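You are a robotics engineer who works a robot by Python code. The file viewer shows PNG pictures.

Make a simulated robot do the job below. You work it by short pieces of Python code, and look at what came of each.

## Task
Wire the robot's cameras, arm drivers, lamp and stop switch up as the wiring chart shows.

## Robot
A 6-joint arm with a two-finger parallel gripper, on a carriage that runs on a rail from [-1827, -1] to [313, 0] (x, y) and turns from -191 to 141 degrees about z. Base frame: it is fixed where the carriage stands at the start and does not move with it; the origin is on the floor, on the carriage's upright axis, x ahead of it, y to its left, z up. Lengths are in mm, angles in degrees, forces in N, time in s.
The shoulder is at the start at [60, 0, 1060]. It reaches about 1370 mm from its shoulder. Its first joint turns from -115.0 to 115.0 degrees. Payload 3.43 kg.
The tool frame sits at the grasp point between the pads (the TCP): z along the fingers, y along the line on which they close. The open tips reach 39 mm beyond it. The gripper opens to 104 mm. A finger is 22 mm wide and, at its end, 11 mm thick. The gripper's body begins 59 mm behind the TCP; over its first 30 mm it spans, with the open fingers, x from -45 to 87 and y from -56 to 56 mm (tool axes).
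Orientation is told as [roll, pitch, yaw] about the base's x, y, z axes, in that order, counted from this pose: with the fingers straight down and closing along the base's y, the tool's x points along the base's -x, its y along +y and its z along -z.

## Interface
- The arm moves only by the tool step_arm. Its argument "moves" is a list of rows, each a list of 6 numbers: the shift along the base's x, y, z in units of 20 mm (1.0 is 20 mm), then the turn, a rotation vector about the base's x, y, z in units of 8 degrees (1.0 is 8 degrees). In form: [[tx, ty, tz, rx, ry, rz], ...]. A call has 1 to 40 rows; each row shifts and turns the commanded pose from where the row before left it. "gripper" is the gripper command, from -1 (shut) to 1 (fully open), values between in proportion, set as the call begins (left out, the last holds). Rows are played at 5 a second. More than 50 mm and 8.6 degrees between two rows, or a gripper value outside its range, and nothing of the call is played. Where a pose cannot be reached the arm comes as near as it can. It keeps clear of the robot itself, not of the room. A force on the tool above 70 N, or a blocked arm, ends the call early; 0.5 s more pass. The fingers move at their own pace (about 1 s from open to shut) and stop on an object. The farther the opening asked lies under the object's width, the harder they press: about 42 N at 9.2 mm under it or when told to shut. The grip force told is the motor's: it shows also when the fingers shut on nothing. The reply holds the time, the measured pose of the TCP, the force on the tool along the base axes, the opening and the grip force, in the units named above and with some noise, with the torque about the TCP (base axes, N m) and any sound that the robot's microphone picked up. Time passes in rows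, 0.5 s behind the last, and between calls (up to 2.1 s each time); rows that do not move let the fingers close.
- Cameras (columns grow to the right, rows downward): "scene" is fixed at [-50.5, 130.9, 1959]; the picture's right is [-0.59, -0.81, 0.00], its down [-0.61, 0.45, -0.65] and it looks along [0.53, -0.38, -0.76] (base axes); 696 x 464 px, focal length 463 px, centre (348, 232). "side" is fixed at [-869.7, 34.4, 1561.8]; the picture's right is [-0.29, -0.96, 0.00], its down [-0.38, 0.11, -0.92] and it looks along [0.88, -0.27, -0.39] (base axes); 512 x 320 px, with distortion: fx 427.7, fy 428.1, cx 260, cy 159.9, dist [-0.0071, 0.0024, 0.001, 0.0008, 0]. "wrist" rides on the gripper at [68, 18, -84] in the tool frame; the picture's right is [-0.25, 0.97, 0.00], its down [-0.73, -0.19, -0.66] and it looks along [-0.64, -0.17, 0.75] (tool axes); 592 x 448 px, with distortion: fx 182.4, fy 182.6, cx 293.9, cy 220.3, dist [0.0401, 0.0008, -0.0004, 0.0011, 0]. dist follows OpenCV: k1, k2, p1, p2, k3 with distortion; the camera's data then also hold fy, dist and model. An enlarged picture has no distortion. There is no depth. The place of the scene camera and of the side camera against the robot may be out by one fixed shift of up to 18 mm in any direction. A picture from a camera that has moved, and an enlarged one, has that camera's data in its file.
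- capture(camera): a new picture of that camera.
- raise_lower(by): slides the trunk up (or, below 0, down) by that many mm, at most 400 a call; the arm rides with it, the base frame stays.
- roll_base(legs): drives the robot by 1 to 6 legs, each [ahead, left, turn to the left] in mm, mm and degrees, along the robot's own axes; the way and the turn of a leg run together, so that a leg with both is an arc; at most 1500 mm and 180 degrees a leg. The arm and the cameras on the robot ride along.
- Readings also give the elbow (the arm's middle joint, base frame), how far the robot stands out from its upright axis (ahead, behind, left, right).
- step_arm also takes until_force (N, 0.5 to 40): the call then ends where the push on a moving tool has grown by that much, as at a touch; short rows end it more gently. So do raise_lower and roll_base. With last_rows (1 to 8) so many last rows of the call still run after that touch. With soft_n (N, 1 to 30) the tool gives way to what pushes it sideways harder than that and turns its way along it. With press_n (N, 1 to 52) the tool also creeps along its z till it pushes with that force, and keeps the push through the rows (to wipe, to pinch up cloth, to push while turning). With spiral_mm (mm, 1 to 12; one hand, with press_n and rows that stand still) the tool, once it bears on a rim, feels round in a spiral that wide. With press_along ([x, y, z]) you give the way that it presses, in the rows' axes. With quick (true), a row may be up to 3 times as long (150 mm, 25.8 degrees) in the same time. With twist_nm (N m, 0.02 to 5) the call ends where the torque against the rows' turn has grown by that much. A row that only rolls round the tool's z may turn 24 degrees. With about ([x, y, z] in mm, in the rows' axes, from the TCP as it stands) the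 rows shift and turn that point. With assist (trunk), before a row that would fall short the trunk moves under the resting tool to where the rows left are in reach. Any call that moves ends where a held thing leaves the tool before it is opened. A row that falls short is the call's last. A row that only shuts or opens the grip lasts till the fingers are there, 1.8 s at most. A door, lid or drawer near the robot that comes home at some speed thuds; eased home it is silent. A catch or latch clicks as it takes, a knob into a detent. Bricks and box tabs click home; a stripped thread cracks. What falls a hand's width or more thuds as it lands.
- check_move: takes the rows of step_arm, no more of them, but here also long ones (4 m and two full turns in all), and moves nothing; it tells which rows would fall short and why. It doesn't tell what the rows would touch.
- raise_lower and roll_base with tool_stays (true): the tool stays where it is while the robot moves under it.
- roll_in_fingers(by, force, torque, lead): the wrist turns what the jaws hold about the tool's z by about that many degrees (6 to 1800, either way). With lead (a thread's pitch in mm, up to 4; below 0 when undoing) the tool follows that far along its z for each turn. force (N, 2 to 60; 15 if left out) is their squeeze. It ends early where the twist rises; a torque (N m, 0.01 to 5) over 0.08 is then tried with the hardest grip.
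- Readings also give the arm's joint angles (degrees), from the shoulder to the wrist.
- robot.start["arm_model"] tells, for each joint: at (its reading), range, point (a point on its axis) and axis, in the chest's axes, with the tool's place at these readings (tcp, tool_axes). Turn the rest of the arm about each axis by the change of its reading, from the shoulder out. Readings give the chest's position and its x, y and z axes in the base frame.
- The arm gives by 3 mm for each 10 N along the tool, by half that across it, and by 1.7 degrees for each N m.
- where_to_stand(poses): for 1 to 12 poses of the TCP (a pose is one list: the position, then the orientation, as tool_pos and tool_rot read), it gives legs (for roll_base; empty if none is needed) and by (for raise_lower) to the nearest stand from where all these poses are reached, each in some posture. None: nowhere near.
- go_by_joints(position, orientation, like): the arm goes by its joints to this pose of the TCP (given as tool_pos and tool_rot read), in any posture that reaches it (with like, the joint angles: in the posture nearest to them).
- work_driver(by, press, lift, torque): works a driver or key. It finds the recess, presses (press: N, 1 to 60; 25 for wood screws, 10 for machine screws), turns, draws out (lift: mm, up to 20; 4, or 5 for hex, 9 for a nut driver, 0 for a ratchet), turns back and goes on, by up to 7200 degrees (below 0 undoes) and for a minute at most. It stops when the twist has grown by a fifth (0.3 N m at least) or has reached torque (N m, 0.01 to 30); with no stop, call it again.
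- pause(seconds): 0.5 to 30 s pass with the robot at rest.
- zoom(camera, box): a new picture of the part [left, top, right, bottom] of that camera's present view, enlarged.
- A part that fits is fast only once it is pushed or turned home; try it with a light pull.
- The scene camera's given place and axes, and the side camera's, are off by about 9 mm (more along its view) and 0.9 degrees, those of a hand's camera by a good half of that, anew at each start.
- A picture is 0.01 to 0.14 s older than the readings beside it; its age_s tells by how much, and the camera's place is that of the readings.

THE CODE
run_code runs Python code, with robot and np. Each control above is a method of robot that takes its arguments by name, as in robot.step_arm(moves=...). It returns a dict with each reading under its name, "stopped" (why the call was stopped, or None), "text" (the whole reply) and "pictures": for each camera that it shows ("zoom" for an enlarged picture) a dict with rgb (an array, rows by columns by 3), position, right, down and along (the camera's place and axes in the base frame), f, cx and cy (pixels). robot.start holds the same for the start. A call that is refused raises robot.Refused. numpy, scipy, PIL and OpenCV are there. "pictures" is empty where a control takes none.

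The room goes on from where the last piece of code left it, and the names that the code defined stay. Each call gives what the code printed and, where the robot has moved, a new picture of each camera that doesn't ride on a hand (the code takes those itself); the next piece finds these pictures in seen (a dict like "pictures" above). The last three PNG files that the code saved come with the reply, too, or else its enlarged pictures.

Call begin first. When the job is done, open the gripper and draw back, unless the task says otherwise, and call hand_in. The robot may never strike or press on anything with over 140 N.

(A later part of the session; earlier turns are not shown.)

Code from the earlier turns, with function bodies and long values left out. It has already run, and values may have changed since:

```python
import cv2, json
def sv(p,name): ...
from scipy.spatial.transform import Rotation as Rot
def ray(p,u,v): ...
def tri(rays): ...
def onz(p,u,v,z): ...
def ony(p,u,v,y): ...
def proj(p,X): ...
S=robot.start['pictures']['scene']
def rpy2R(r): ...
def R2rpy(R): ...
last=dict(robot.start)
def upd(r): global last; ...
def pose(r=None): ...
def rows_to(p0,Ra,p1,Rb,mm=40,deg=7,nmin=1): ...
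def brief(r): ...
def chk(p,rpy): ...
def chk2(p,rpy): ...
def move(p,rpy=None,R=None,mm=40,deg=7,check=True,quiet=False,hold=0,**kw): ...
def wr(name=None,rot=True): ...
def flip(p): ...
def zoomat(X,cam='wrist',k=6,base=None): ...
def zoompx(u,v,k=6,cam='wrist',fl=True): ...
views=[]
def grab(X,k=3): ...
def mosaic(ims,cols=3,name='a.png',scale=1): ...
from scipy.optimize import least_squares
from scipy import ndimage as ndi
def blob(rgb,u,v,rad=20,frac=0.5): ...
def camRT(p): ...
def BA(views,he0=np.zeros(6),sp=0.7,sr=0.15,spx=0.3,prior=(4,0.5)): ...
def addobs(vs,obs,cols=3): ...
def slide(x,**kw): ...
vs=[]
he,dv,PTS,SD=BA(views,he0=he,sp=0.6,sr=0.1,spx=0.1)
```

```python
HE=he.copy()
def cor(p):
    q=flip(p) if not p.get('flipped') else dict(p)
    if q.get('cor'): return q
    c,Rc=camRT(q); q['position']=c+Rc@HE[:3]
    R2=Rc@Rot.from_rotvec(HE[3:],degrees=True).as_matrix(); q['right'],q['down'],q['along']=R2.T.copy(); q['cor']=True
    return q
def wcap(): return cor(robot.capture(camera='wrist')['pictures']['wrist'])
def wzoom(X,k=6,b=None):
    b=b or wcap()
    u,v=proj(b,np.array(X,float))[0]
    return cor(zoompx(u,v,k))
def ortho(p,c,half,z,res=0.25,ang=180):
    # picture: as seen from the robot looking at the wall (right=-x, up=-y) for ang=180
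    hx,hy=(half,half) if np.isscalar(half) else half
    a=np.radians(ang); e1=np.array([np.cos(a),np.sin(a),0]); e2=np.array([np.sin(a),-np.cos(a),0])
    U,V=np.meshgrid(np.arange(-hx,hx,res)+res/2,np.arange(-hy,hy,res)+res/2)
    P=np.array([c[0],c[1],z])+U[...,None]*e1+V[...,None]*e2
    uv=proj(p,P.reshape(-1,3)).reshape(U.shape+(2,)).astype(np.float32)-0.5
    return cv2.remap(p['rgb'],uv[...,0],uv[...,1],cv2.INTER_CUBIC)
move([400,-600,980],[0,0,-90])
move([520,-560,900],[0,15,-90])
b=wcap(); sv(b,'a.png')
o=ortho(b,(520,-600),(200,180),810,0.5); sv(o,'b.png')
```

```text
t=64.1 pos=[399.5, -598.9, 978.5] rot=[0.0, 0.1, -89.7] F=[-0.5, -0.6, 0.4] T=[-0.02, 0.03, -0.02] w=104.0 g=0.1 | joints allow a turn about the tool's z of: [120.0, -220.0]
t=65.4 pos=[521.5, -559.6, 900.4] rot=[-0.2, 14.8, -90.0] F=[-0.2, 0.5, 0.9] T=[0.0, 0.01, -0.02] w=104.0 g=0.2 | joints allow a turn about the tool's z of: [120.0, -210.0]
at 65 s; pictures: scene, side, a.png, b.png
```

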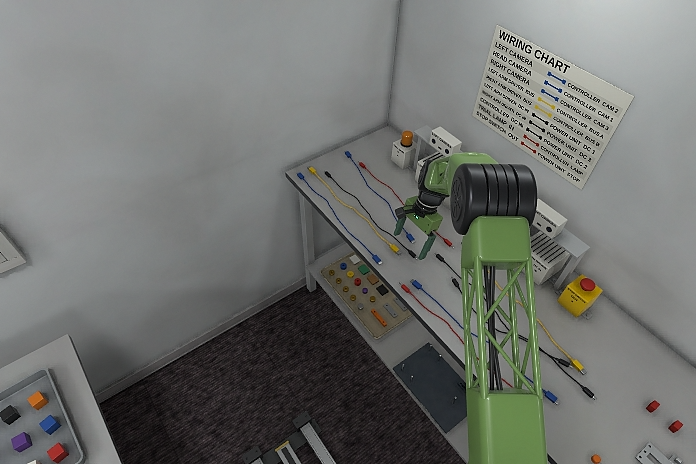

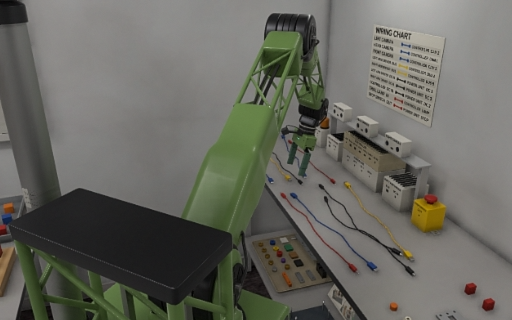

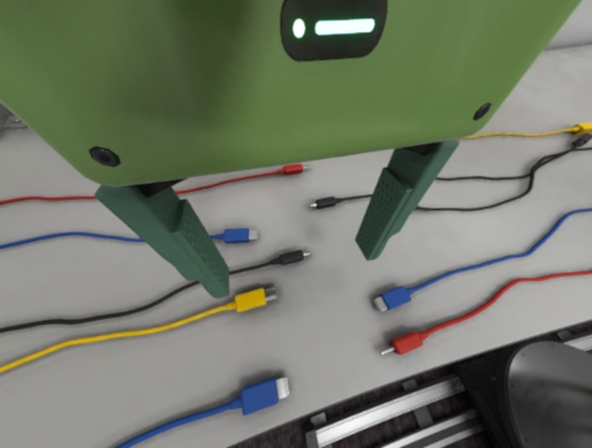

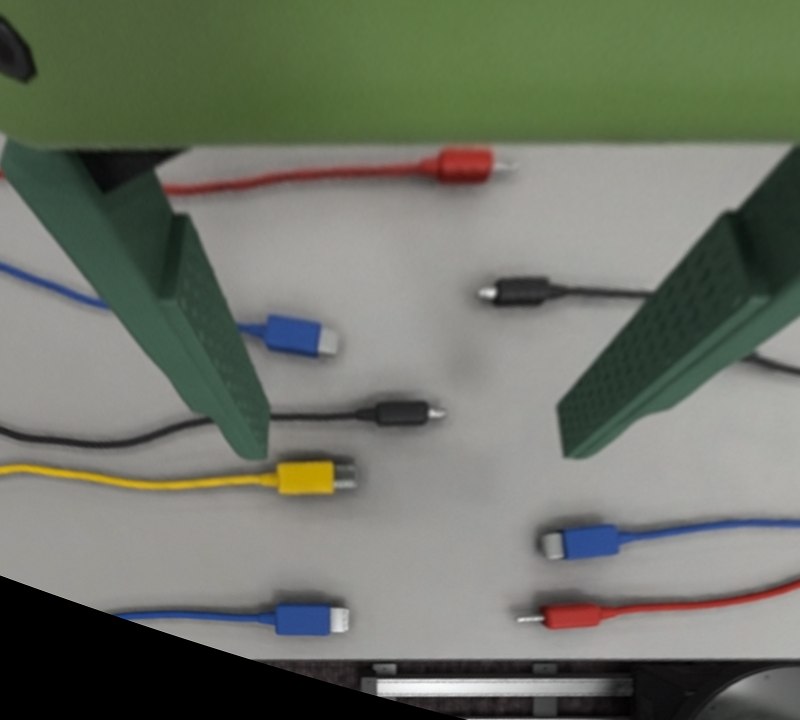

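```python
plg={'Y1':(565,-541),'B1':(565,-470),'K1':(518,-574),'R2':(438,-472),'B3':(427,-508),'B2':(572,-612)}
V1={n:wzoom([*xy,810],6,b) for n,xy in plg.items()}
mosaic([z['rgb'] for z in V1.values()],name='a.png')
move([540,-540,900],[0,-20,0])
b=wcap(); sv(b,'b.png')
V2={n:wzoom([*xy,810],6,b) for n,xy in plg.items()}
mosaic([z['rgb'] for z in V2.values()],name='c.png')
```

```text
t=68.7 pos=[538.3, -541.7, 901.0] rot=[0.2, -19.7, -0.3] F=[0.4, -0.1, 0.0] T=[-0.01, 0.02, -0.02] w=104.0 g=0.1 | joints allow a turn about the tool's z of: [230.0, -110.0]
at 69 s; pictures: scene, side, a.png, b.png, c.png
```

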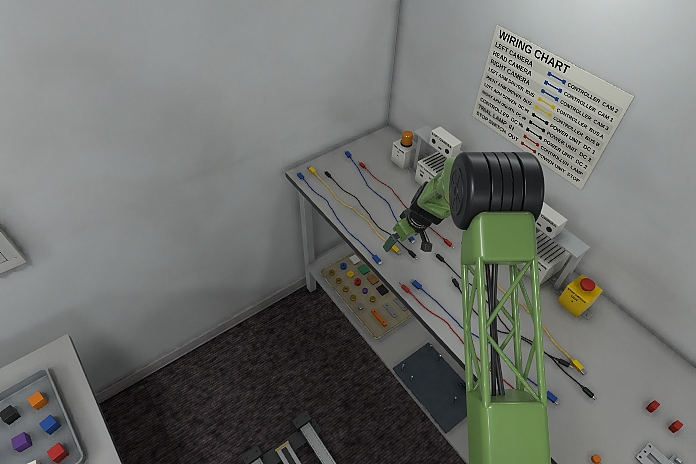

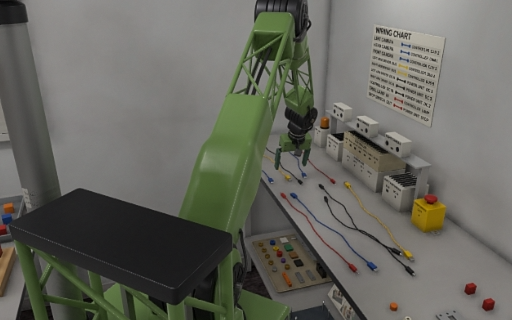

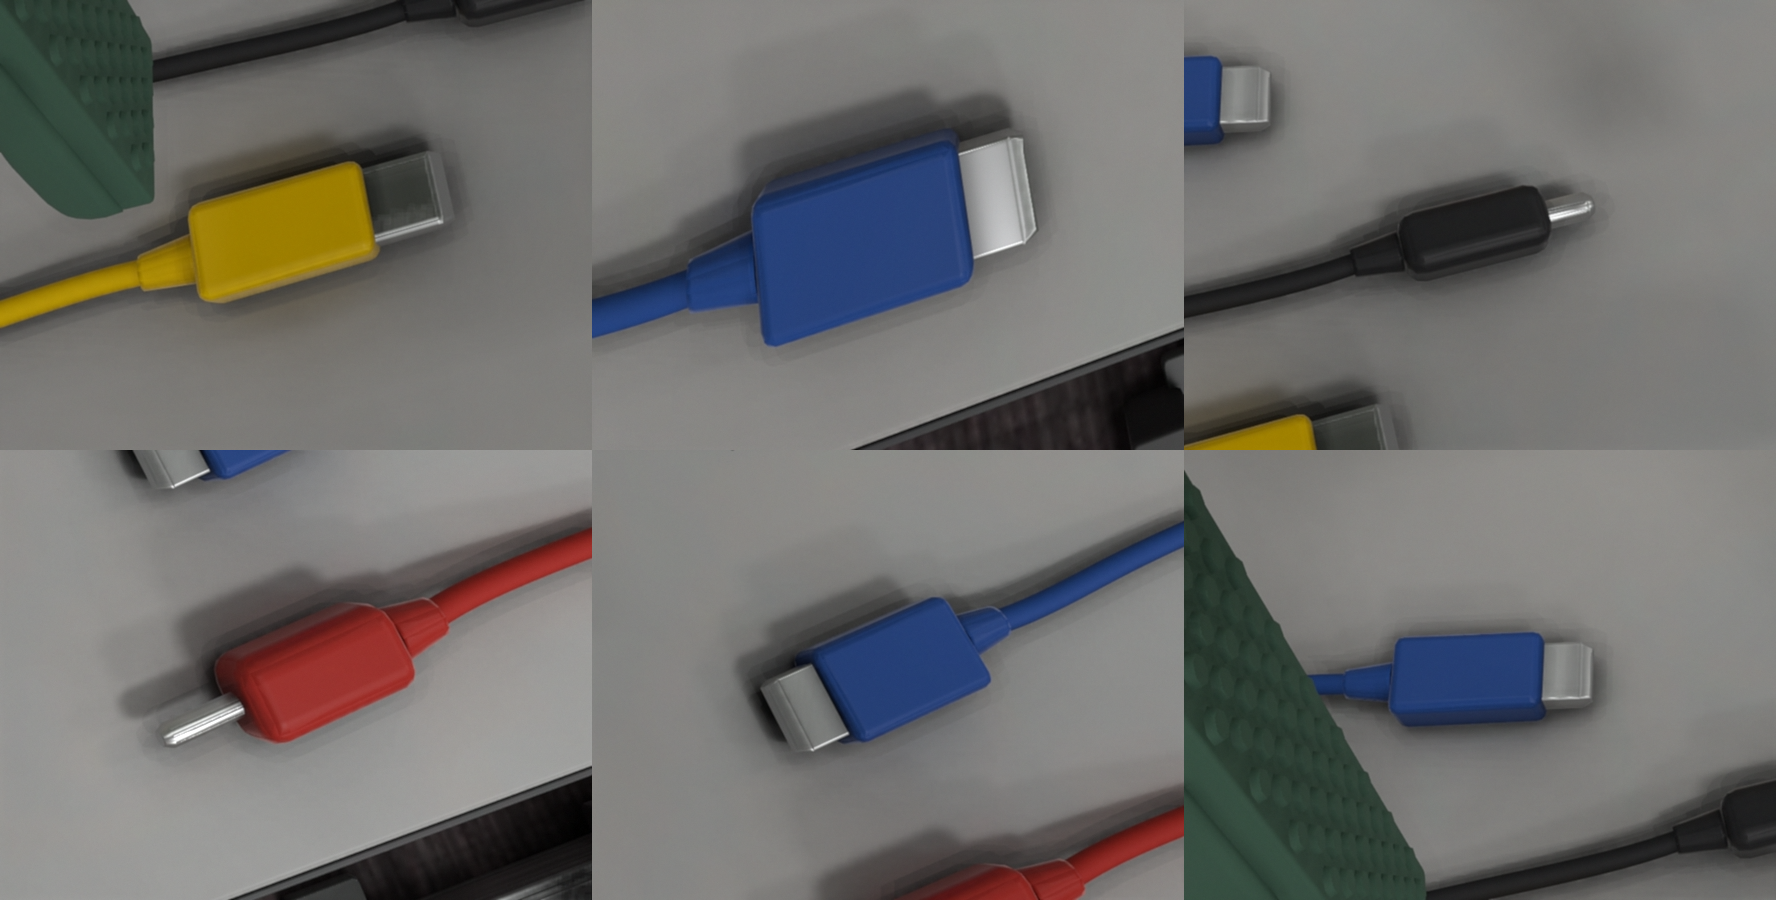

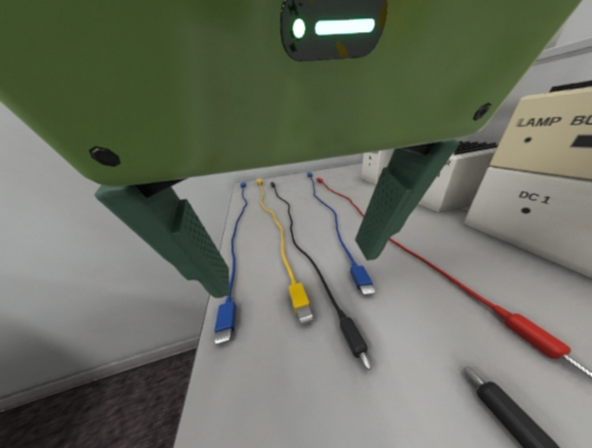

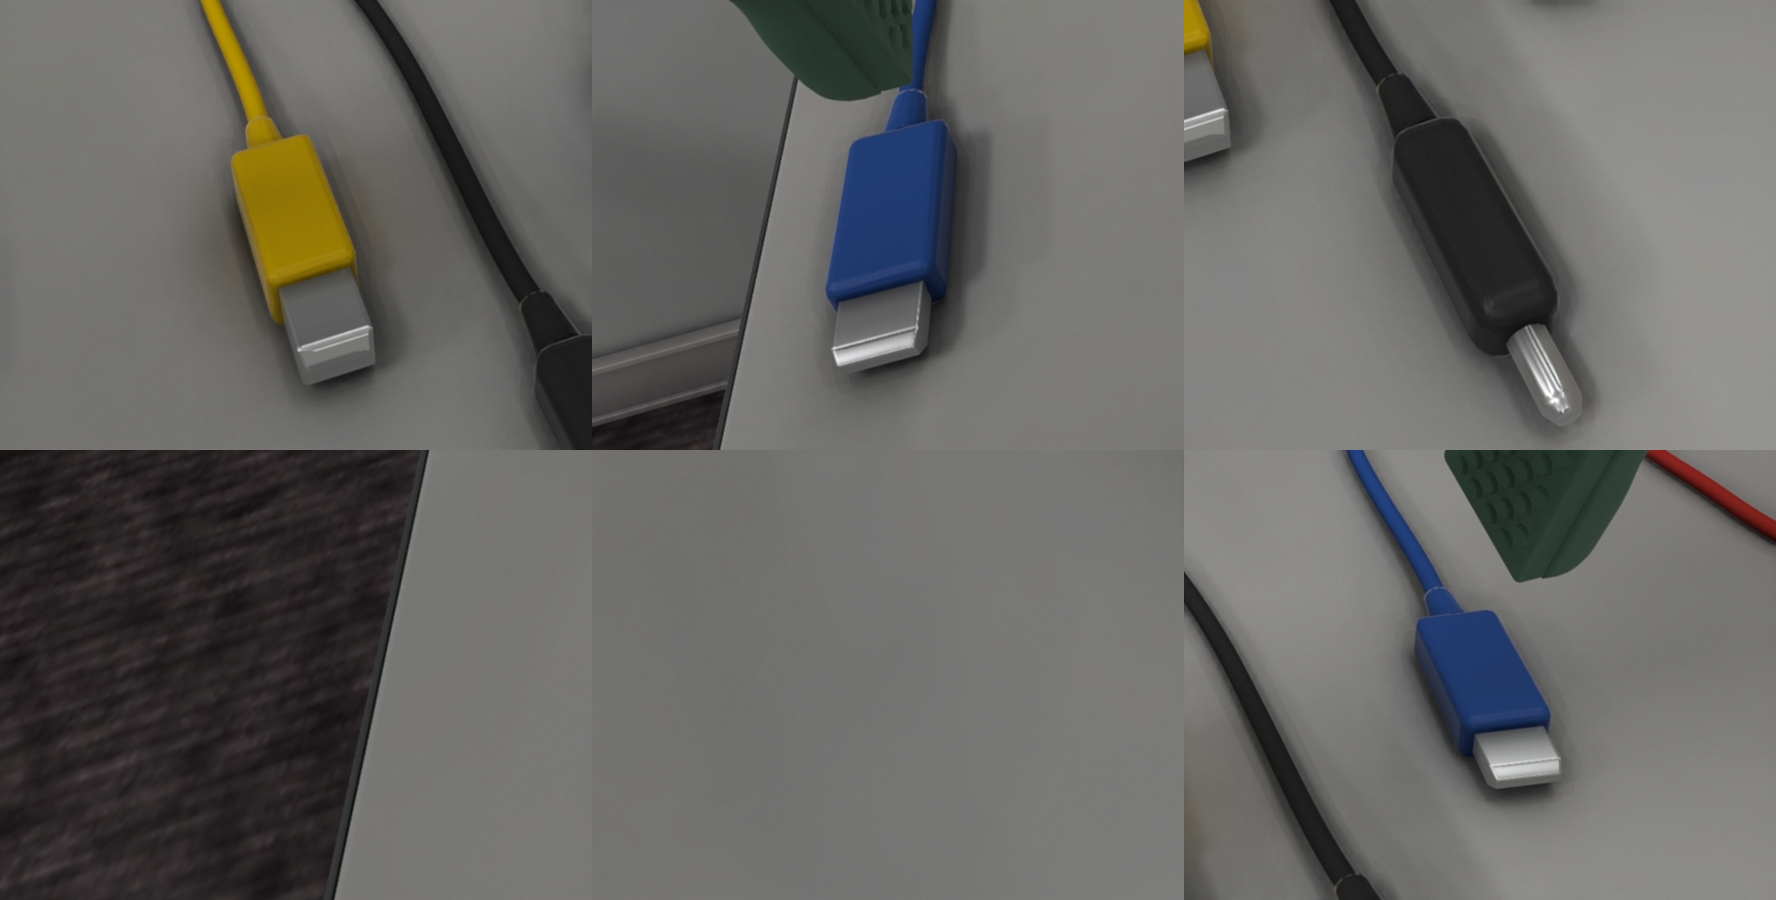

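```python
from scipy.spatial import ConvexHull
DIM={'Y':dict(L=27,W=15,H=13,r=1.2,Lt=12,w=11.7,h=8,round=False),
     'B':dict(L=27,W=15,H=9,r=1.2,Lt=10,w=12,h=4.5,round=False),
     'K':dict(L=27,W=11,H=11,r=2.5,Lt=9,w=5.5,h=5.5,round=True),
     'R':dict(L=27,W=11,H=11,r=2.5,Lt=14,w=3.5,h=3.5,round=True)}
_n=60;_i=np.arange(_n)+.5;_ph=np.arccos(1-2*_i/_n);_th=np.pi*(1+5**.5)*_i
SPH=np.r_[np.stack([np.cos(_th)*np.sin(_ph),np.sin(_th)*np.sin(_ph),np.cos(_ph)],1),np.eye(3),-np.eye(3)]
def body_pts(d):
    r=d['r'];C=np.array([[x,y,z] for x in(-d['L']+r,-r) for y in(-d['W']/2+r,d['W']/2-r) for z in(-d['H']/2+r,d['H']/2-r)])
    return (C[:,None]+r*SPH[None]).reshape(-1,3)
def ring(x,r,n=24):
    a=np.arange(n)*2*np.pi/n;return np.stack([np.full(n,x),r*np.cos(a),r*np.sin(a)],1)
def tip_pts(d):
    if d['round']: return np.r_[ring(0,d['w']/2),ring(d['Lt']-1.5,d['w']/2),ring(d['Lt'],d['w']/2-1.2)]
    return np.array([[x,sy*(d['w']/2-c),sz*(d['h']/2-c)] for x,c in((0,0),(d['Lt']-1.5,0),(d['Lt'],1.0)) for sy in(-1,1) for sz in(-1,1)])
def rel_pts(d): return np.r_[ring(-d['L'],3.6),ring(-d['L']-9,2.7)]
def pin(p,X):
    X=X-p['position'];z=X@p['along']
    return np.stack([p['f']*(X@p['right'])/z+p['cx'],p['f']*(X@p['down'])/z+p['cy']],-1)
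def hull(uv): return uv[ConvexHull(uv).vertices]
def seg(rgb,c):
    a=rgb.astype(float);R,G,B=a[...,0],a[...,1],a[...,2];s=a.sum(2)+1
    if c=='Y': m=((R+G)/2-B)/s>0.2
    if c=='B': m=(B-R)/s>0.16
    if c=='R': m=(R-(G+B)/2)/s>0.2
    if c=='K':
        m=(ndi.gaussian_filter(s/3,0.7)<54)&~green(rgb)
    return ndi.binary_opening(ndi.binary_closing(m,iterations=2),iterations=1)
def green(rgb):
    a=ndi.gaussian_filter(rgb.astype(float),(1.5,1.5,0));s=a.sum(2)+1
    return ((a[...,1]-a[...,0])/s>0.06)&(a[...,1]>a[...,2]-1)
def sdf(m): return ndi.gaussian_filter(ndi.distance_transform_edt(~m)-ndi.distance_transform_edt(m),0.8)
def samp(img,uv): return ndi.map_coordinates(img,[uv[:,1]-.5,uv[:,0]-.5],order=1,mode='nearest')
def contour3d(p,P,step=4):
    uv=pin(p,P);h=ConvexHull(uv).vertices;out=[];nr=[]
    for a,b in zip(h,np.roll(h,-1)):
        l=np.linalg.norm(uv[b]-uv[a]);n=max(1,int(l/step))
        for t in (np.arange(n)+.5)/n: out.append((a,b,t,min(1,l/step)))
    return np.array(out)
def inpoly(poly,uv,margin):
    pl=poly.astype(np.float32)
    return np.array([cv2.pointPolygonTest(pl,(float(a),float(b)),True)>-margin for a,b in uv])
def prep(p,c):
    key='sdf'+c
    if key not in p:
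        m=seg(p['rgb'],c)
        if c=='K': m=ndi.binary_fill_holes(m)
        p[key]=sdf(m);p['gr']=ndi.distance_transform_edt(~green(p['rgb'])) if green(p['rgb']).any() else np.full(m.shape,99.)
    return p[key]
def fitplug(pics,c,fun,x0,prior=None,iters=4,fs=(6,3,1.5,1)):
    # fun(x)->(t,R,d)
    x=np.array(x0,float)
    for it in range(iters):
        t,R,d=fun(x);sel=[]
        for p in pics:
            prep(p,c);P=body_pts(d)@R.T+t;C=contour3d(p,P)
            a,b,tt,w=C[:,0].astype(int),C[:,1].astype(int),C[:,2:3],C[:,3]
            uv=pin(p,P[a]*(1-tt)+P[b]*tt);H,W=p['rgb'].shape[:2]
            ok=~inpoly(hull(pin(p,rel_pts(d)@R.T+t)),uv,5)&~inpoly(hull(pin(p,tip_pts(d)@R.T+t)),uv,5)&(samp(p['gr'],uv)>4)&(uv[:,0]>2)&(uv[:,0]<W-2)&(uv[:,1]>2)&(uv[:,1]<H-2)
            sel.append((a[ok],b[ok],tt[ok],np.sqrt(w[ok])))
        def res(x,pr=True):
            t,R,d=fun(x);P=body_pts(d)@R.T+t;o=[]
            for p,(a,b,tt,w) in zip(pics,sel): o.append(w*samp(p['sdf'+c],pin(p,P[a]*(1-tt)+P[b]*tt)))
            if prior is not None and pr: o.append(prior(x))
            return np.concatenate(o)
        x=least_squares(res,x,loss='cauchy' if it>0 else 'soft_l1',f_scale=fs[min(it,len(fs)-1)],diff_step=None,x_scale=1.0,max_nfev=40,jac=lambda x:np.stack([(res(x+e)-res(x-e))/0.1 for e in np.eye(len(x))*0.05],1)).x
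    r=res(x,False)
    return x,float(np.median(np.abs(r))),float(np.mean(np.abs(r)<2))
def draw(p,t,R,d,extra=()):
    im=p['rgb'].copy()
    for P,col in((body_pts(d),(0,255,0)),(tip_pts(d),(255,0,255)),(rel_pts(d),(0,255,255))):
        h=hull(pin(p,P@R.T+t))-.5
        cv2.polylines(im,[np.round(h*16).astype(np.int32)],True,col,1,cv2.LINE_AA,4)
    for X in extra:
        u=pin(p,np.array(X,float))-.5;cv2.drawMarker(im,(int(round(u[0])),int(round(u[1]))),(255,255,0),cv2.MARKER_CROSS,9,1)
    return im
def Rz(a): return Rot.from_euler('z',a,degrees=True).as_matrix()
ims=[]
for n,yaw in [('Y1',180),('B1',180),('B2',170),('K1',180)]:
    c=n[0];d0=DIM[c];pics=[V1[n],V2[n]]
    cs=[]
    for p in pics:
        m=ndi.binary_opening(seg(p['rgb'],c),iterations=22);lab,k=ndi.label(m);cm=np.array(ndi.center_of_mass(m,lab,range(1,k+1)));i=np.argmin(np.hypot(cm[:,0]-225,cm[:,1]-296));cs.append(ray(p,cm[i,1],cm[i,0]))
    C,e=tri(cs);print(n,C,e)
    f=lambda x:(x[:3],Rz(x[3]),{**d0,'L':x[4],'W':x[5],'H':x[6]})
    t0=C+Rz(yaw)@[13.5,0,0]
    x,e,g=fitplug(pics,c,f,[*t0,yaw,d0['L'],d0['W'],d0['H']]);print(n,x,e,g,'table',x[2]-x[6]/2)
    ims+=[draw(p,*f(x)) for p in pics]
mosaic(ims,cols=4)
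```

```text
Y1 [ 568.46 -540.84  810.43] [0.01, 0.01]
Y1 [ 562.28 -542.27  802.27  181.45   10.32   16.09    2.38] 0.9063338440934333 0.6635514018691588 table 801.0815363639524
B1 [ 571.97 -469.03  805.12] [0.21, 0.21]
B1 [ 563.99 -467.67  799.39  178.96   18.77   12.74   18.15] 0.29627349556616966 0.7457627118644068 table 790.315469540008
B2 [ 574.79 -612.73  808.49] [0.3, 0.3]
B2 [ 560.71 -610.55  806.79  170.05   26.61   14.83    9.75] 0.7327760077823126 0.8988095238095238 table 801.9197902986245
K1 [ 521.6  -574.27  805.16] [0.16, 0.16]
K1 [ 506.43 -573.76  807.01  181.29   26.33   11.02   11.43] 0.3874196701442698 0.90625 table 801.29532817965
at 69 s; pictures: none, as the robot has not moved
```

```python
ims=[]
for n,yaw,C in [('Y1',181,[568,-541.5,808]),('B1',179,[570,-468.5,806]),('B2',170,[574,-612.7,806]),('K1',181,[520,-574,807])]:
    c=n[0];d0=DIM[c];pics=[V1[n],V2[n]]
    f=lambda x:(x[:3],Rz(x[3]),{**d0,'L':x[4],'W':x[5],'H':x[6]})
    t0=C+Rz(yaw)@[13.5,0,0];x0=np.array([*t0,yaw,d0['L'],d0['W'],d0['H']])
    x,e,g=fitplug(pics,c,f,x0,prior=lambda x:(x-x0)[4:]*2,iters=5);print(n,x,e,g,'table',x[2]-x[6]/2)
    for p in pics:
        im=draw(p,*f(x)); im[np.abs(p['sdf'+c])<0.6]=(255,255,255); ims.append(im)
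mosaic(ims,cols=4,name='a.png')
```

```text
Y1 [ 553.39 -541.36  808.6   181.74   27.01   13.99   12.01] 0.6080342508796772 0.8232323232323232 table 802.5949544254379
B1 [ 557.87 -468.26  802.86  178.98   24.92   14.21   10.93] 0.2990702976491455 0.6747572815533981 table 797.3975294422997
B2 [ 560.55 -610.43  806.98  170.     26.76   14.93    9.46] 0.7143524020123936 0.9226190476190477 table 802.2468940581267
K1 [ 506.44 -573.77  806.99  181.28   26.37   11.04   11.37] 0.391468188678217 0.8911917098445595 table 801.3062566955043
at 69 s; pictures: none, as the robot has not moved
```

View /workdir/runs/start0/a.png

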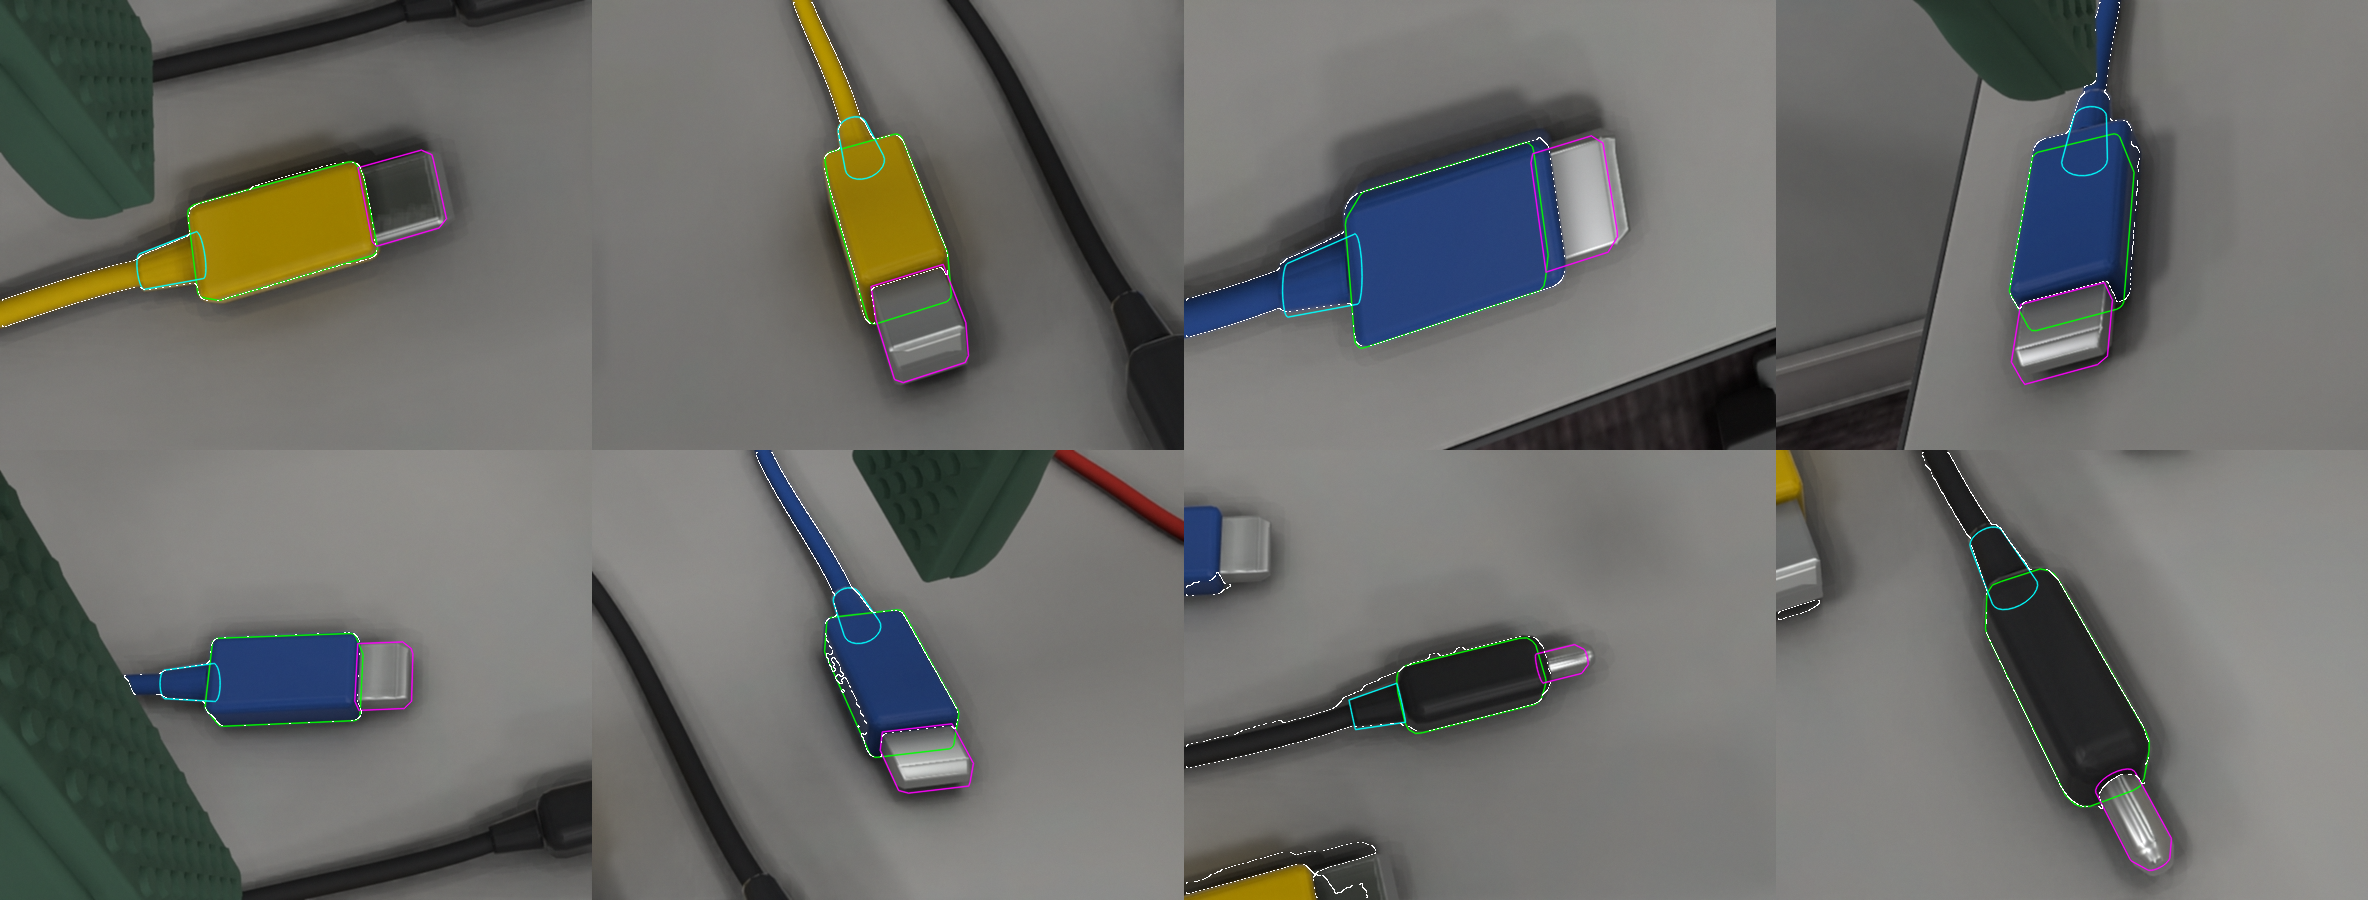

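```python
DIM['Y'].update(L=27,W=14,H=12,Lt=12.5);DIM['B'].update(L=27,W=15,H=9,Lt=9.5);DIM['K'].update(L=27,Lt=9.5,w=5.2,h=5.2)
move([485,-490,880],[0,-30,0],gripper=-1,hold=5)
b=wcap();sv(b,'a.png')
p,R=pose()
z=wzoom(p+R@[0,0,30],4,b)
im=z['rgb'].copy()
for X in ([11,0,39],[-11,0,39],[11,11,39],[11,-11,39],[11,0,20],[11,0,0]):
    u=pin(z,p+R@X)-.5;cv2.drawMarker(im,(int(round(u[0])),int(round(u[1]))),(255,255,0),cv2.MARKER_CROSS,9,1)
sv(im,'b.png')
move([485,-490,850])
r=upd(robot.step_arm(moves=[[0,0,-0.05,0,0,0]]*16,until_force=3));brief(r)
r=upd(robot.pause(seconds=1));brief(r)
b=wcap();p,R=pose()
z=wzoom(p+R@[0,0,30],4,b);sv(z,'c.png');print(p+R@[11,0,39])
```

```text
t=70.7 pos=[485.2, -489.6, 879.6] rot=[0.1, -30.3, 0.2] F=[-0.2, 0.2, 0.2] T=[0.0, 0.02, 0.02] w=0.0 g=41.1 | mean force: [-0.07, 0.13, 0.05] | joints allow a turn about the tool's z of: [300.0, -40.0]
t=72.1 pos=[486.1, -490.4, 851.1] rot=[0.0, -30.3, 0.2] F=[-0.4, -0.7, 0.5] T=[0.0, 0.0, -0.01] w=0.0 g=42.1 | joints allow a turn about the tool's z of: [310.0, -30.0]
t=75.6 pos=[485.4, -490.5, 836.0] rot=[0.1, -30.3, 0.2] F=[-0.4, -0.4, 0.6] T=[0.01, -0.01, 0.03] w=0.0 g=41.1 | joints allow a turn about the tool's z of: [310.0, -30.0]
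t=76.6 pos=[485.4, -490.5, 836.2] rot=[0.1, -30.3, 0.2] F=[0.5, -0.3, -0.2] T=[0.01, -0.03, 0.01] w=0.0 g=40.7 | mean force: [-0.18, -0.02, -0.29]
[ 495.58 -490.4   796.98]
at 77 s; pictures: scene, side, a.png, b.png, c.png
```

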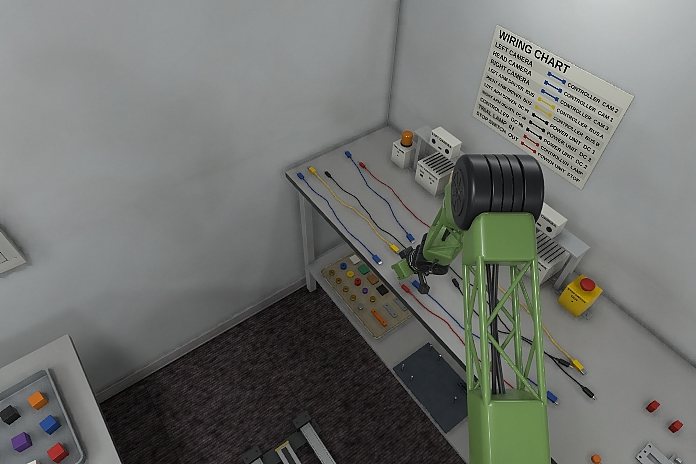

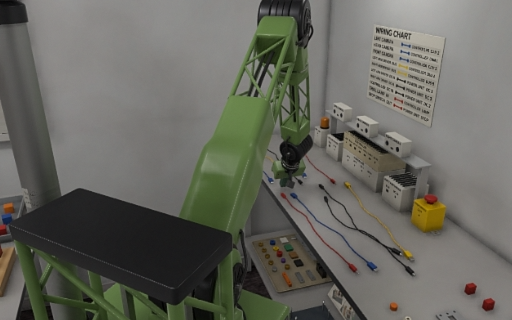

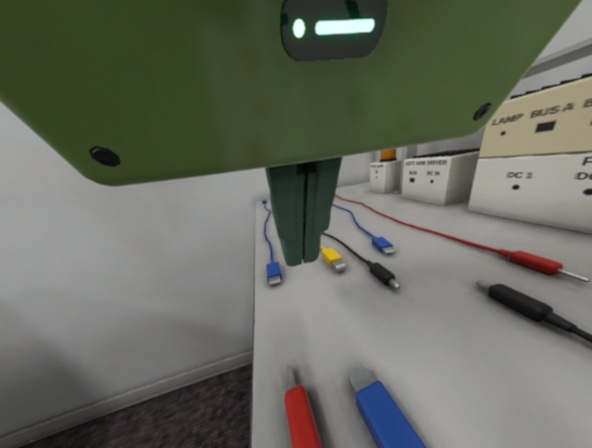

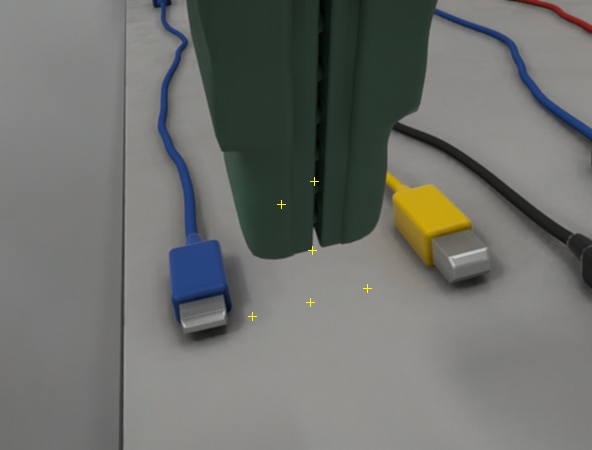

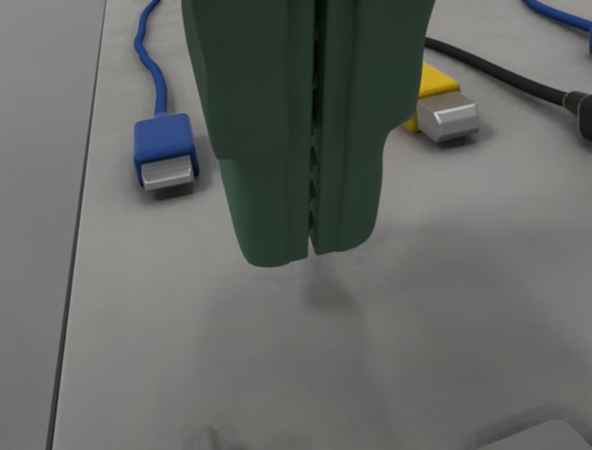

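```python
def gcmd(w): return float(np.clip(w/52-1,-1,1))
def grip(w,n=1):
    r=upd(robot.step_arm(moves=[[0]*6]*n,gripper=gcmd(w)));return r
r=upd(robot.step_arm(moves=[[0,0,-0.05,0,0,0]]*22,until_force=3));brief(r)
r=upd(robot.pause(seconds=1));brief(r)
b=wcap();p,R=pose();z=wzoom(p+R@[0,0,20],4,b);ims=[z['rgb']]
move([485,-490,865])
FZ={}
for w in (12,20,30,45,70):
    r=grip(w,3);print(w,r['grip_width'])
    b=wcap();p,R=pose()
    z=wzoom(p+R@[0,0,20],4,b);im=z['rgb'].copy()
    for zz in (15,20,25,30,35):
      for s in (-1,1):
        u=pin(z,p+R@[11,s*r['grip_width']/2,zz])-.5;cv2.drawMarker(im,(int(round(u[0])),int(round(u[1]))),(255,255,0) if zz!=20 else (255,0,0),cv2.MARKER_CROSS,7,1)
    ims.append(im);FZ[w]=z
mosaic(ims)
```

```text
t=80.2 pos=[484.5, -491.5, 823.7] rot=[0.1, -30.3, 0.2] F=[-0.6, 0.0, -0.8] T=[0.04, 0.0, -0.03] w=0.0 g=41.5 STOP:stopped in row 15: the force on the tool changed by as much as was asked; the commanded pose now lies on the row's line, as far along as the tool got | joints allow a turn about the tool's z of: [310.0, -30.0] | stopped in row 15: the force on the tool changed by as much as was asked; the commanded pose now lies on the row's line, as far along as the tool got
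t=81.2 pos=[484.7, -490.3, 823.4] rot=[0.1, -30.3, 0.2] F=[-0.1, 0.7, 0.1] T=[-0.03, 0.01, 0.02] w=0.0 g=40.9 | mean force: [0.12, -0.01, 0.32]
t=82.7 pos=[484.4, -489.8, 863.2] rot=[0.0, -30.3, 0.2] F=[-0.6, -0.6, -0.9] T=[0.0, 0.01, -0.06] w=0.0 g=41.1 | joints allow a turn about the tool's z of: [310.0, -40.0]
12 11.8
20 20.1
30 29.9
45 44.8
70 70.2
at 88 s; pictures: scene, side, a.png
```

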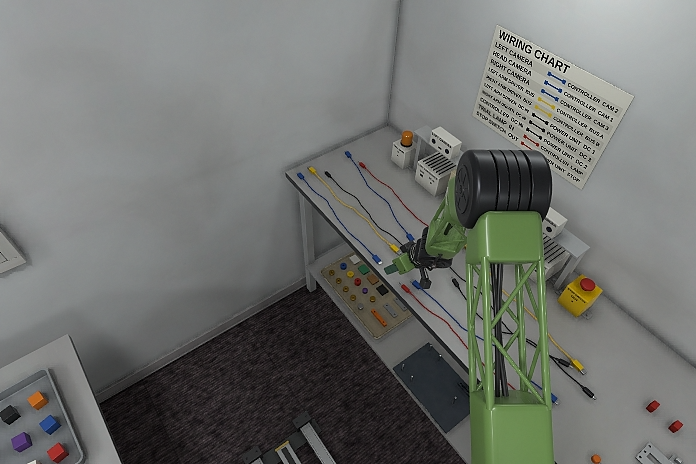

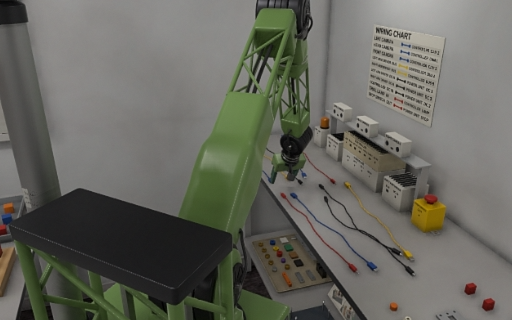

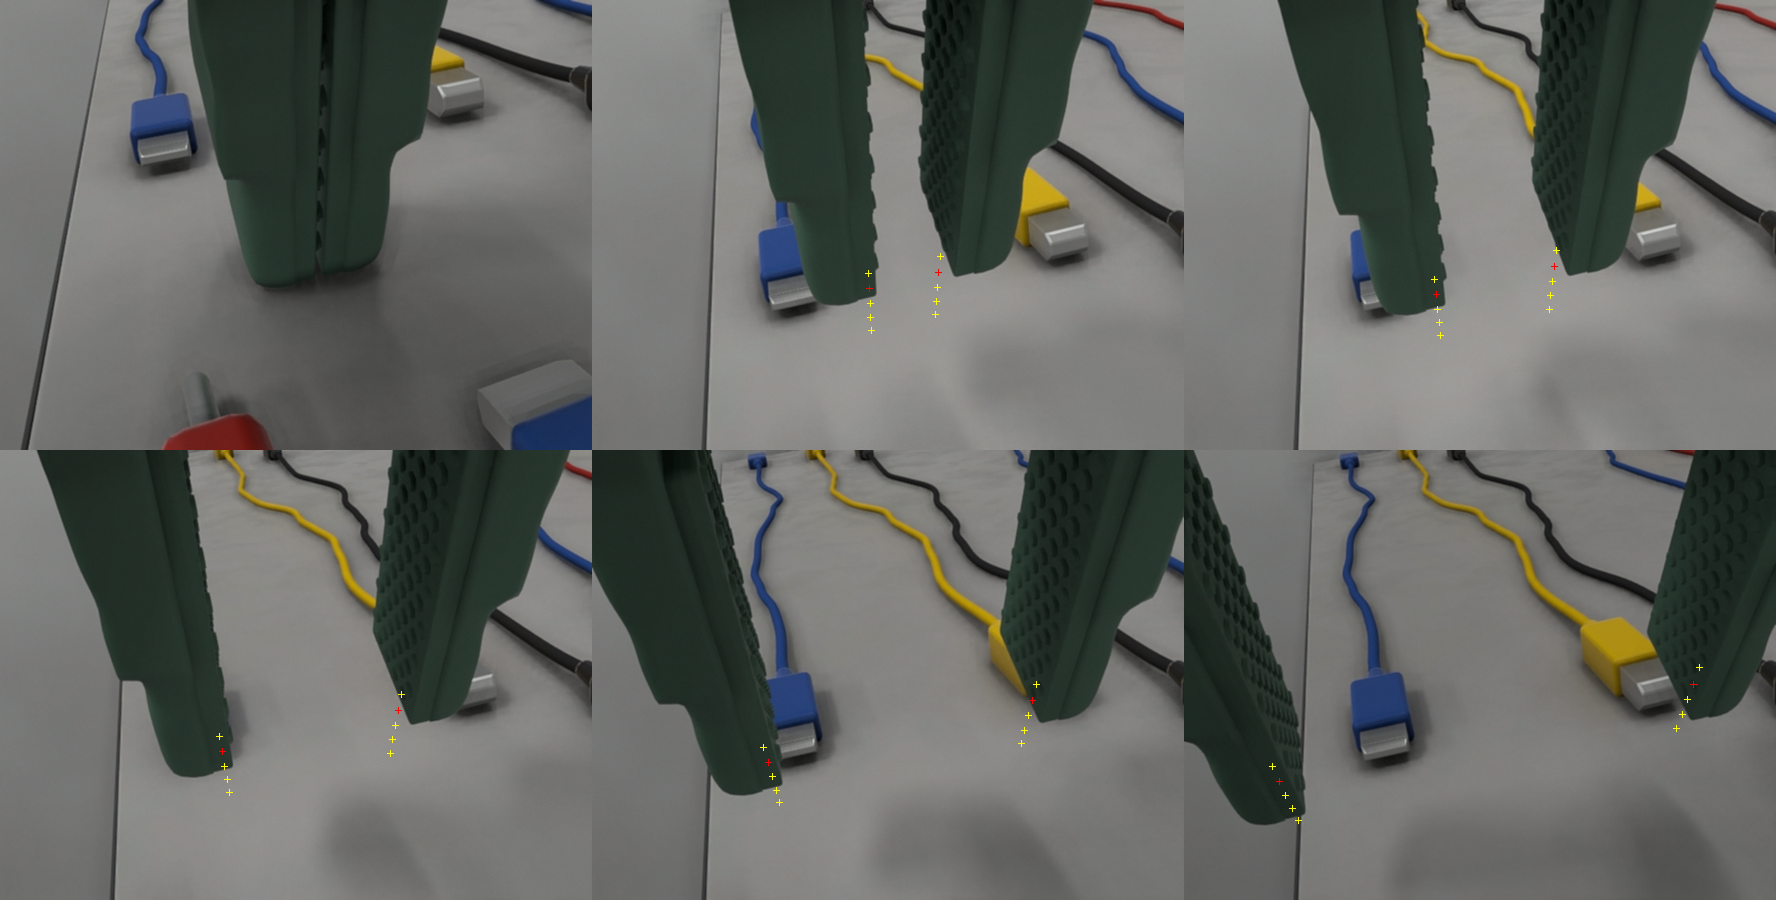

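```python
Mt=np.mean([pose(v['r'])[1].T@(camRT(v['z'])[0]-pose(v['r'])[0]) for v in views],0)
MR=Rot.from_matrix([pose(v['r'])[1].T@camRT(v['z'])[1] for v in views]).mean().as_matrix()
print('nominal',Mt)
Ct=Mt+MR@HE[:3]; CR=MR@Rot.from_rotvec(HE[3:],degrees=True).as_matrix(); print('corrected',Ct)
fc={12:((283,294),(363,275)),20:((260,305),(385,274)),30:((232,317),(412,273)),45:((190,335),(450,271)),70:((120,365),(508,269))}
def res(x):
    o=[]
    for w,(a,b) in fc.items():
        z=FZ[w]
        for s,uv in ((1,a),(-1,b)):
            q=CR.T@(np.array([11,s*(w/2+x[3]),20+19/104*w])-x[:3])
            o+=[z['f']*q[0]/q[2]+z['cx']-uv[0]-.5,z['f']*q[1]/q[2]+z['cy']-uv[1]-.5]
    return np.array(o)
s=least_squares(res,[*Ct,0.5]);print(s.x,res(s.x))
print(MR.T@(s.x[:3]-Mt))
```

```text
nominal [ 67.38  17.83 -83.18]
corrected [ 69.23  17.79 -87.1 ]
[ 69.35  18.33 -87.85   0.99] [ 0.3   0.53  0.53  0.62  0.2  -0.73  0.27  0.69 -0.12 -0.65 -0.09  0.55 -0.85 -0.74 -0.52  0.91 -0.26 -1.44  0.55  0.37]
[ 0.   -1.54 -4.86]
at 88 s; pictures: none, as the robot has not moved
```

```python
HE[:3]=[0.15,-1.45,-4.65]; Ct=Mt+MR@HE[:3]
ZT=800.5; YF=-810.3
def toolof(p):
    c,Rc=camRT(p);R=Rc@CR.T;return c-R@Ct,R
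CMD=[*pose()]
def blend(g=0.3):
    p,R=pose()
    if np.linalg.norm(p-CMD[0])>4: g=1
    CMD[0]=CMD[0]+g*(p-CMD[0]);CMD[1]=Rot.from_rotvec(g*Rot.from_matrix(R@CMD[1].T).as_rotvec()).as_matrix()@CMD[1]
def play(rows,quiet=False,check=True,**kw):
    rows=[[float(a) for a in r] for r in rows]
    while rows:
        part,rows=rows[:40],rows[40:]
        if check:
            t=robot.check_move(moves=part)['text']
            if 'every row is in reach' not in t: raise RuntimeError('unreachable: '+t)
        r=upd(robot.step_arm(moves=part,**kw))
        if r['stopped'] or 'out of reach' in r['text']:
            CMD[:]=pose();break
        for q in part:
            CMD[0]=CMD[0]+np.array(q[:3])*20;CMD[1]=Rot.from_rotvec(np.array(q[3:])*8,degrees=True).as_matrix()@CMD[1]
        if np.linalg.norm(r['ft_force'])<2.5: blend()
    if not quiet: brief(r)
    return r
def move(p,rpy=None,R=None,mm=30,deg=6,hold=0,nmin=1,**kw):
    Rb=R if R is not None else (rpy2R(rpy) if rpy is not None else CMD[1])
    return play(rows_to(CMD[0],CMD[1],p,Rb,mm,deg,nmin)+[[0]*6]*hold,**kw)
def rel(d,**kw): return move(CMD[0]+np.array(d,float),**kw)
def brief(r):
    s='t=%.0f pos=%s rot=%s F=%s T=%s w=%s g=%s'%(r['time'],r['tool_pos'],r['tool_rot'],r['ft_force'],r['torque'],r['grip_width'],r['grasp_force'])
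    for l in r['text'].split('\n'):
        if not any(l.startswith(k) for k in ['time','tool_pos','tool_rot','ft_force','torque','grip_width','grasp_force','joint angles','elbow','trunk travel','robot x','stands out','chest','joints allow']): s+=' | '+l[:110]
    print(s)
def slide(x,**kw):
    cp=np.array(last['chest position']);ax=np.array(last['chest axes']);hd=np.radians(last['robot x, y, heading'][2])
    d=x-cp[0]
    r=upd(robot.roll_base(legs=[[float(d*np.cos(hd)),float(-d*np.sin(hd)),0]],**kw)); brief(r); print(r['robot x, y, heading'],r['chest position'])
    CMD[:]=pose()
TILT=30
def tipz(w): return 20+19/104*w
def grasp_pose(c,t,yaw,w,ahead=3.5,clear=0.0):
    d=DIM[c];R=rpy2R([0,-TILT,yaw]);f=Rz(yaw)[:,0]
    front=R@[-11,0,tipz(d['W'])];low=R@[11,0,tipz(w)]
    p=np.array(t,float)-f*(front@f+ahead);p[2]=ZT+clear-low[2]
    return p,R
def locate(z,c,t0,yaw0,show=None,zfree=False):
    d=DIM[c];zc=ZT+0.5+d['H']/2
    f=lambda x:(np.array([x[0],x[1],zc]),Rz(x[2]),d)
    # coarse search on mask overlap
    m=seg(z['rgb'],c);best=[]
    ms=ndi.gaussian_filter(m.astype(float),2)
    G=np.array([[x,y,d['H']/2] for x in np.linspace(-d['L']+2,-2,7) for y in np.linspace(-d['W']/2+2,d['W']/2-2,4)]+[[-d['L']-s,0,0] for s in (2,4,6,8,11)])
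    O=np.array([[x,s*(d['W']/2+7),0] for x in np.linspace(-d['L'],0,5) for s in(-1,1)]+[[7,y,0] for y in(-4,-2,0,2,4)])
    dx,dy=np.meshgrid(np.arange(-20,21,1.5),np.arange(-20,21,1.5));T=np.stack([t0[0]+dx.ravel(),t0[1]+dy.ravel(),np.full(dx.size,zc)],1)
    for a in np.arange(-32,33,4)+yaw0:
        sc=samp(ms,pin(z,(T[:,None]+(G@Rz(a).T)[None]).reshape(-1,3))).reshape(len(T),-1).mean(1)-0.6*samp(ms,pin(z,(T[:,None]+(O@Rz(a).T)[None]).reshape(-1,3))).reshape(len(T),-1).mean(1)
        i=sc.argmax();best.append((sc[i],T[i,0],T[i,1],a))
    x0=max(best)[1:]
    x,e,g=fitplug([z],c,f,x0,iters=5,fs=(8,5,3,1.5,1.2))
    print('plug',c,x,'med %.2f inl %.2f'%(e,g))
    if show: sv(draw(z,*f(x)),show)
    return f(x)[0],x[2],g
move([560,-560,960],[0,-30,0],gripper=gcmd(22))
slide(0)
t0=onz(S,358,160,806);print(t0,onz(S,366,168,806))
```

```text
t=89 pos=[562.2, -562.1, 960.4] rot=[-0.1, -29.8, 0.0] F=[-0.1, 0.9, 0.2] T=[-0.03, -0.01, 0.03] w=21.8 g=0.1
t=92 pos=[856.7, -561.2, 959.8] rot=[-0.1, -29.9, -0.1] F=[0.6, 0.8, -0.4] T=[0.03, 0.03, 0.0] w=21.8 g=0.1
[-0.3, 5.5, -45.7] [-3.6, 0.0, 1063.3]
[1017.64 -694.56  806.  ] [ 963.85 -691.43  806.  ]
at 92 s; pictures: scene, side
```

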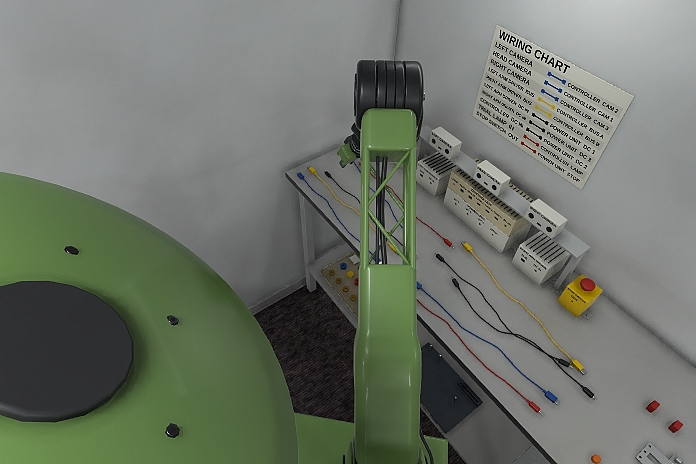

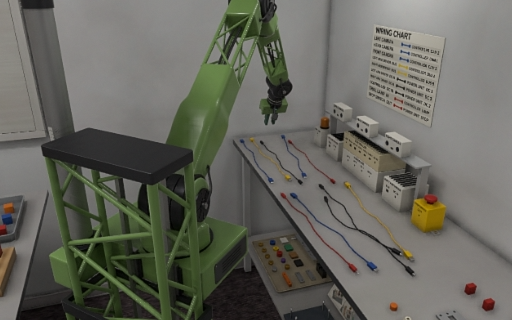

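```python
move([930,-650,915],[0,-30,0])
b=wcap();sv(b,'a.png')
o=ortho(b,(930,-650),(120,120),806,0.4);sv(o,'b.png')
```

```text
t=93 pos=[930.5, -649.3, 916.3] rot=[-0.1, -29.8, 0.0] F=[-0.2, -0.3, 0.8] T=[-0.01, 0.02, 0.03] w=21.8 g=0.0
at 93 s; pictures: scene, side, a.png, b.png
```

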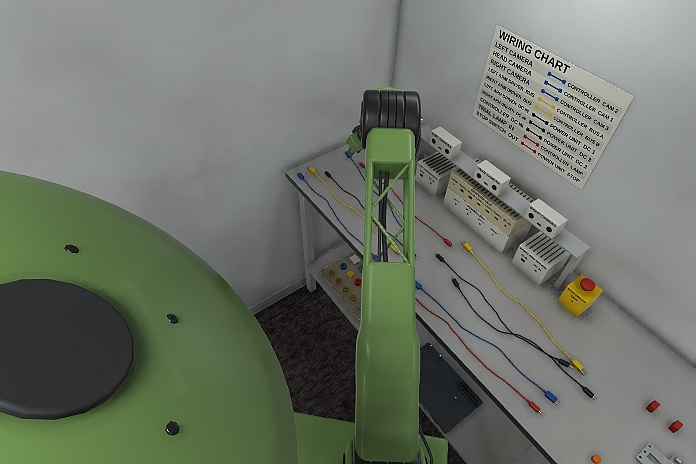

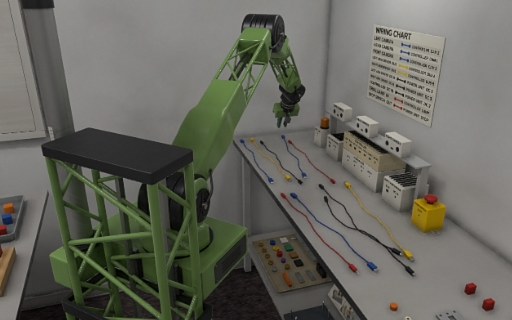

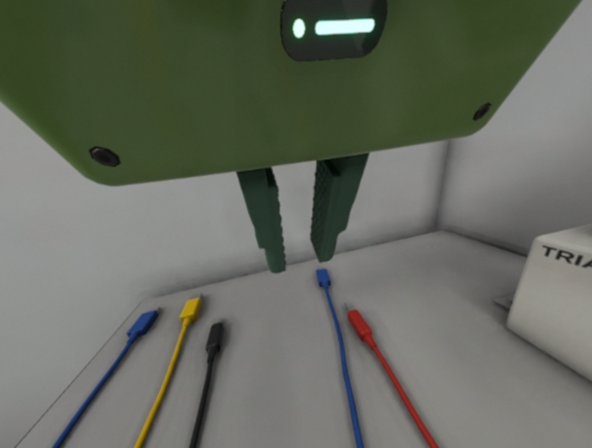

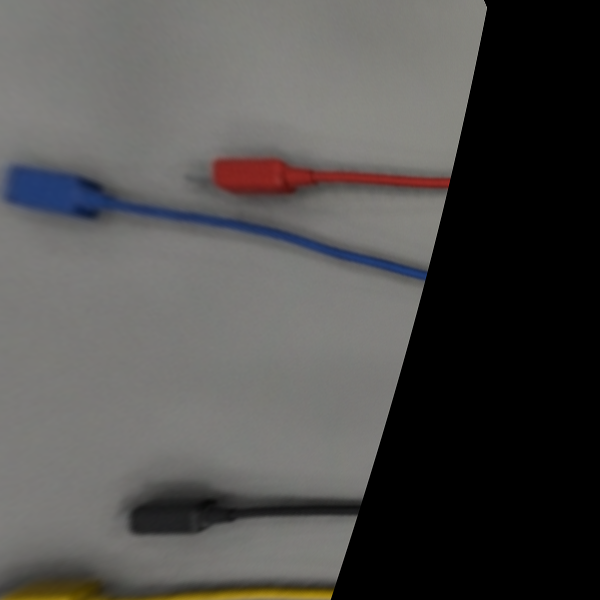

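```python
def hover(c,t,yaw,w,h=45,show='a.png'):
    p,R=grasp_pose(c,t,yaw,w)
    move(p+[0,0,h],R=R,gripper=gcmd(w),hold=1)
    z=wzoom(np.array([t[0],t[1],ZT+5])-Rz(yaw)[:,0]*13,5)
    return locate(z,c,t,yaw,show)
t,yaw,g=hover('R',[960,-700,806],0,18)
```

```text
t=95 pos=[935.2, -700.2, 873.4] rot=[-0.1, -29.9, -0.1] F=[-1.1, 0.0, 0.2] T=[0.01, 0.01, 0.01] w=17.9 g=0.1
plug R [ 957.09 -698.33    0.15] med 0.75 inl 0.95
at 95 s; pictures: scene, side, a.png
```

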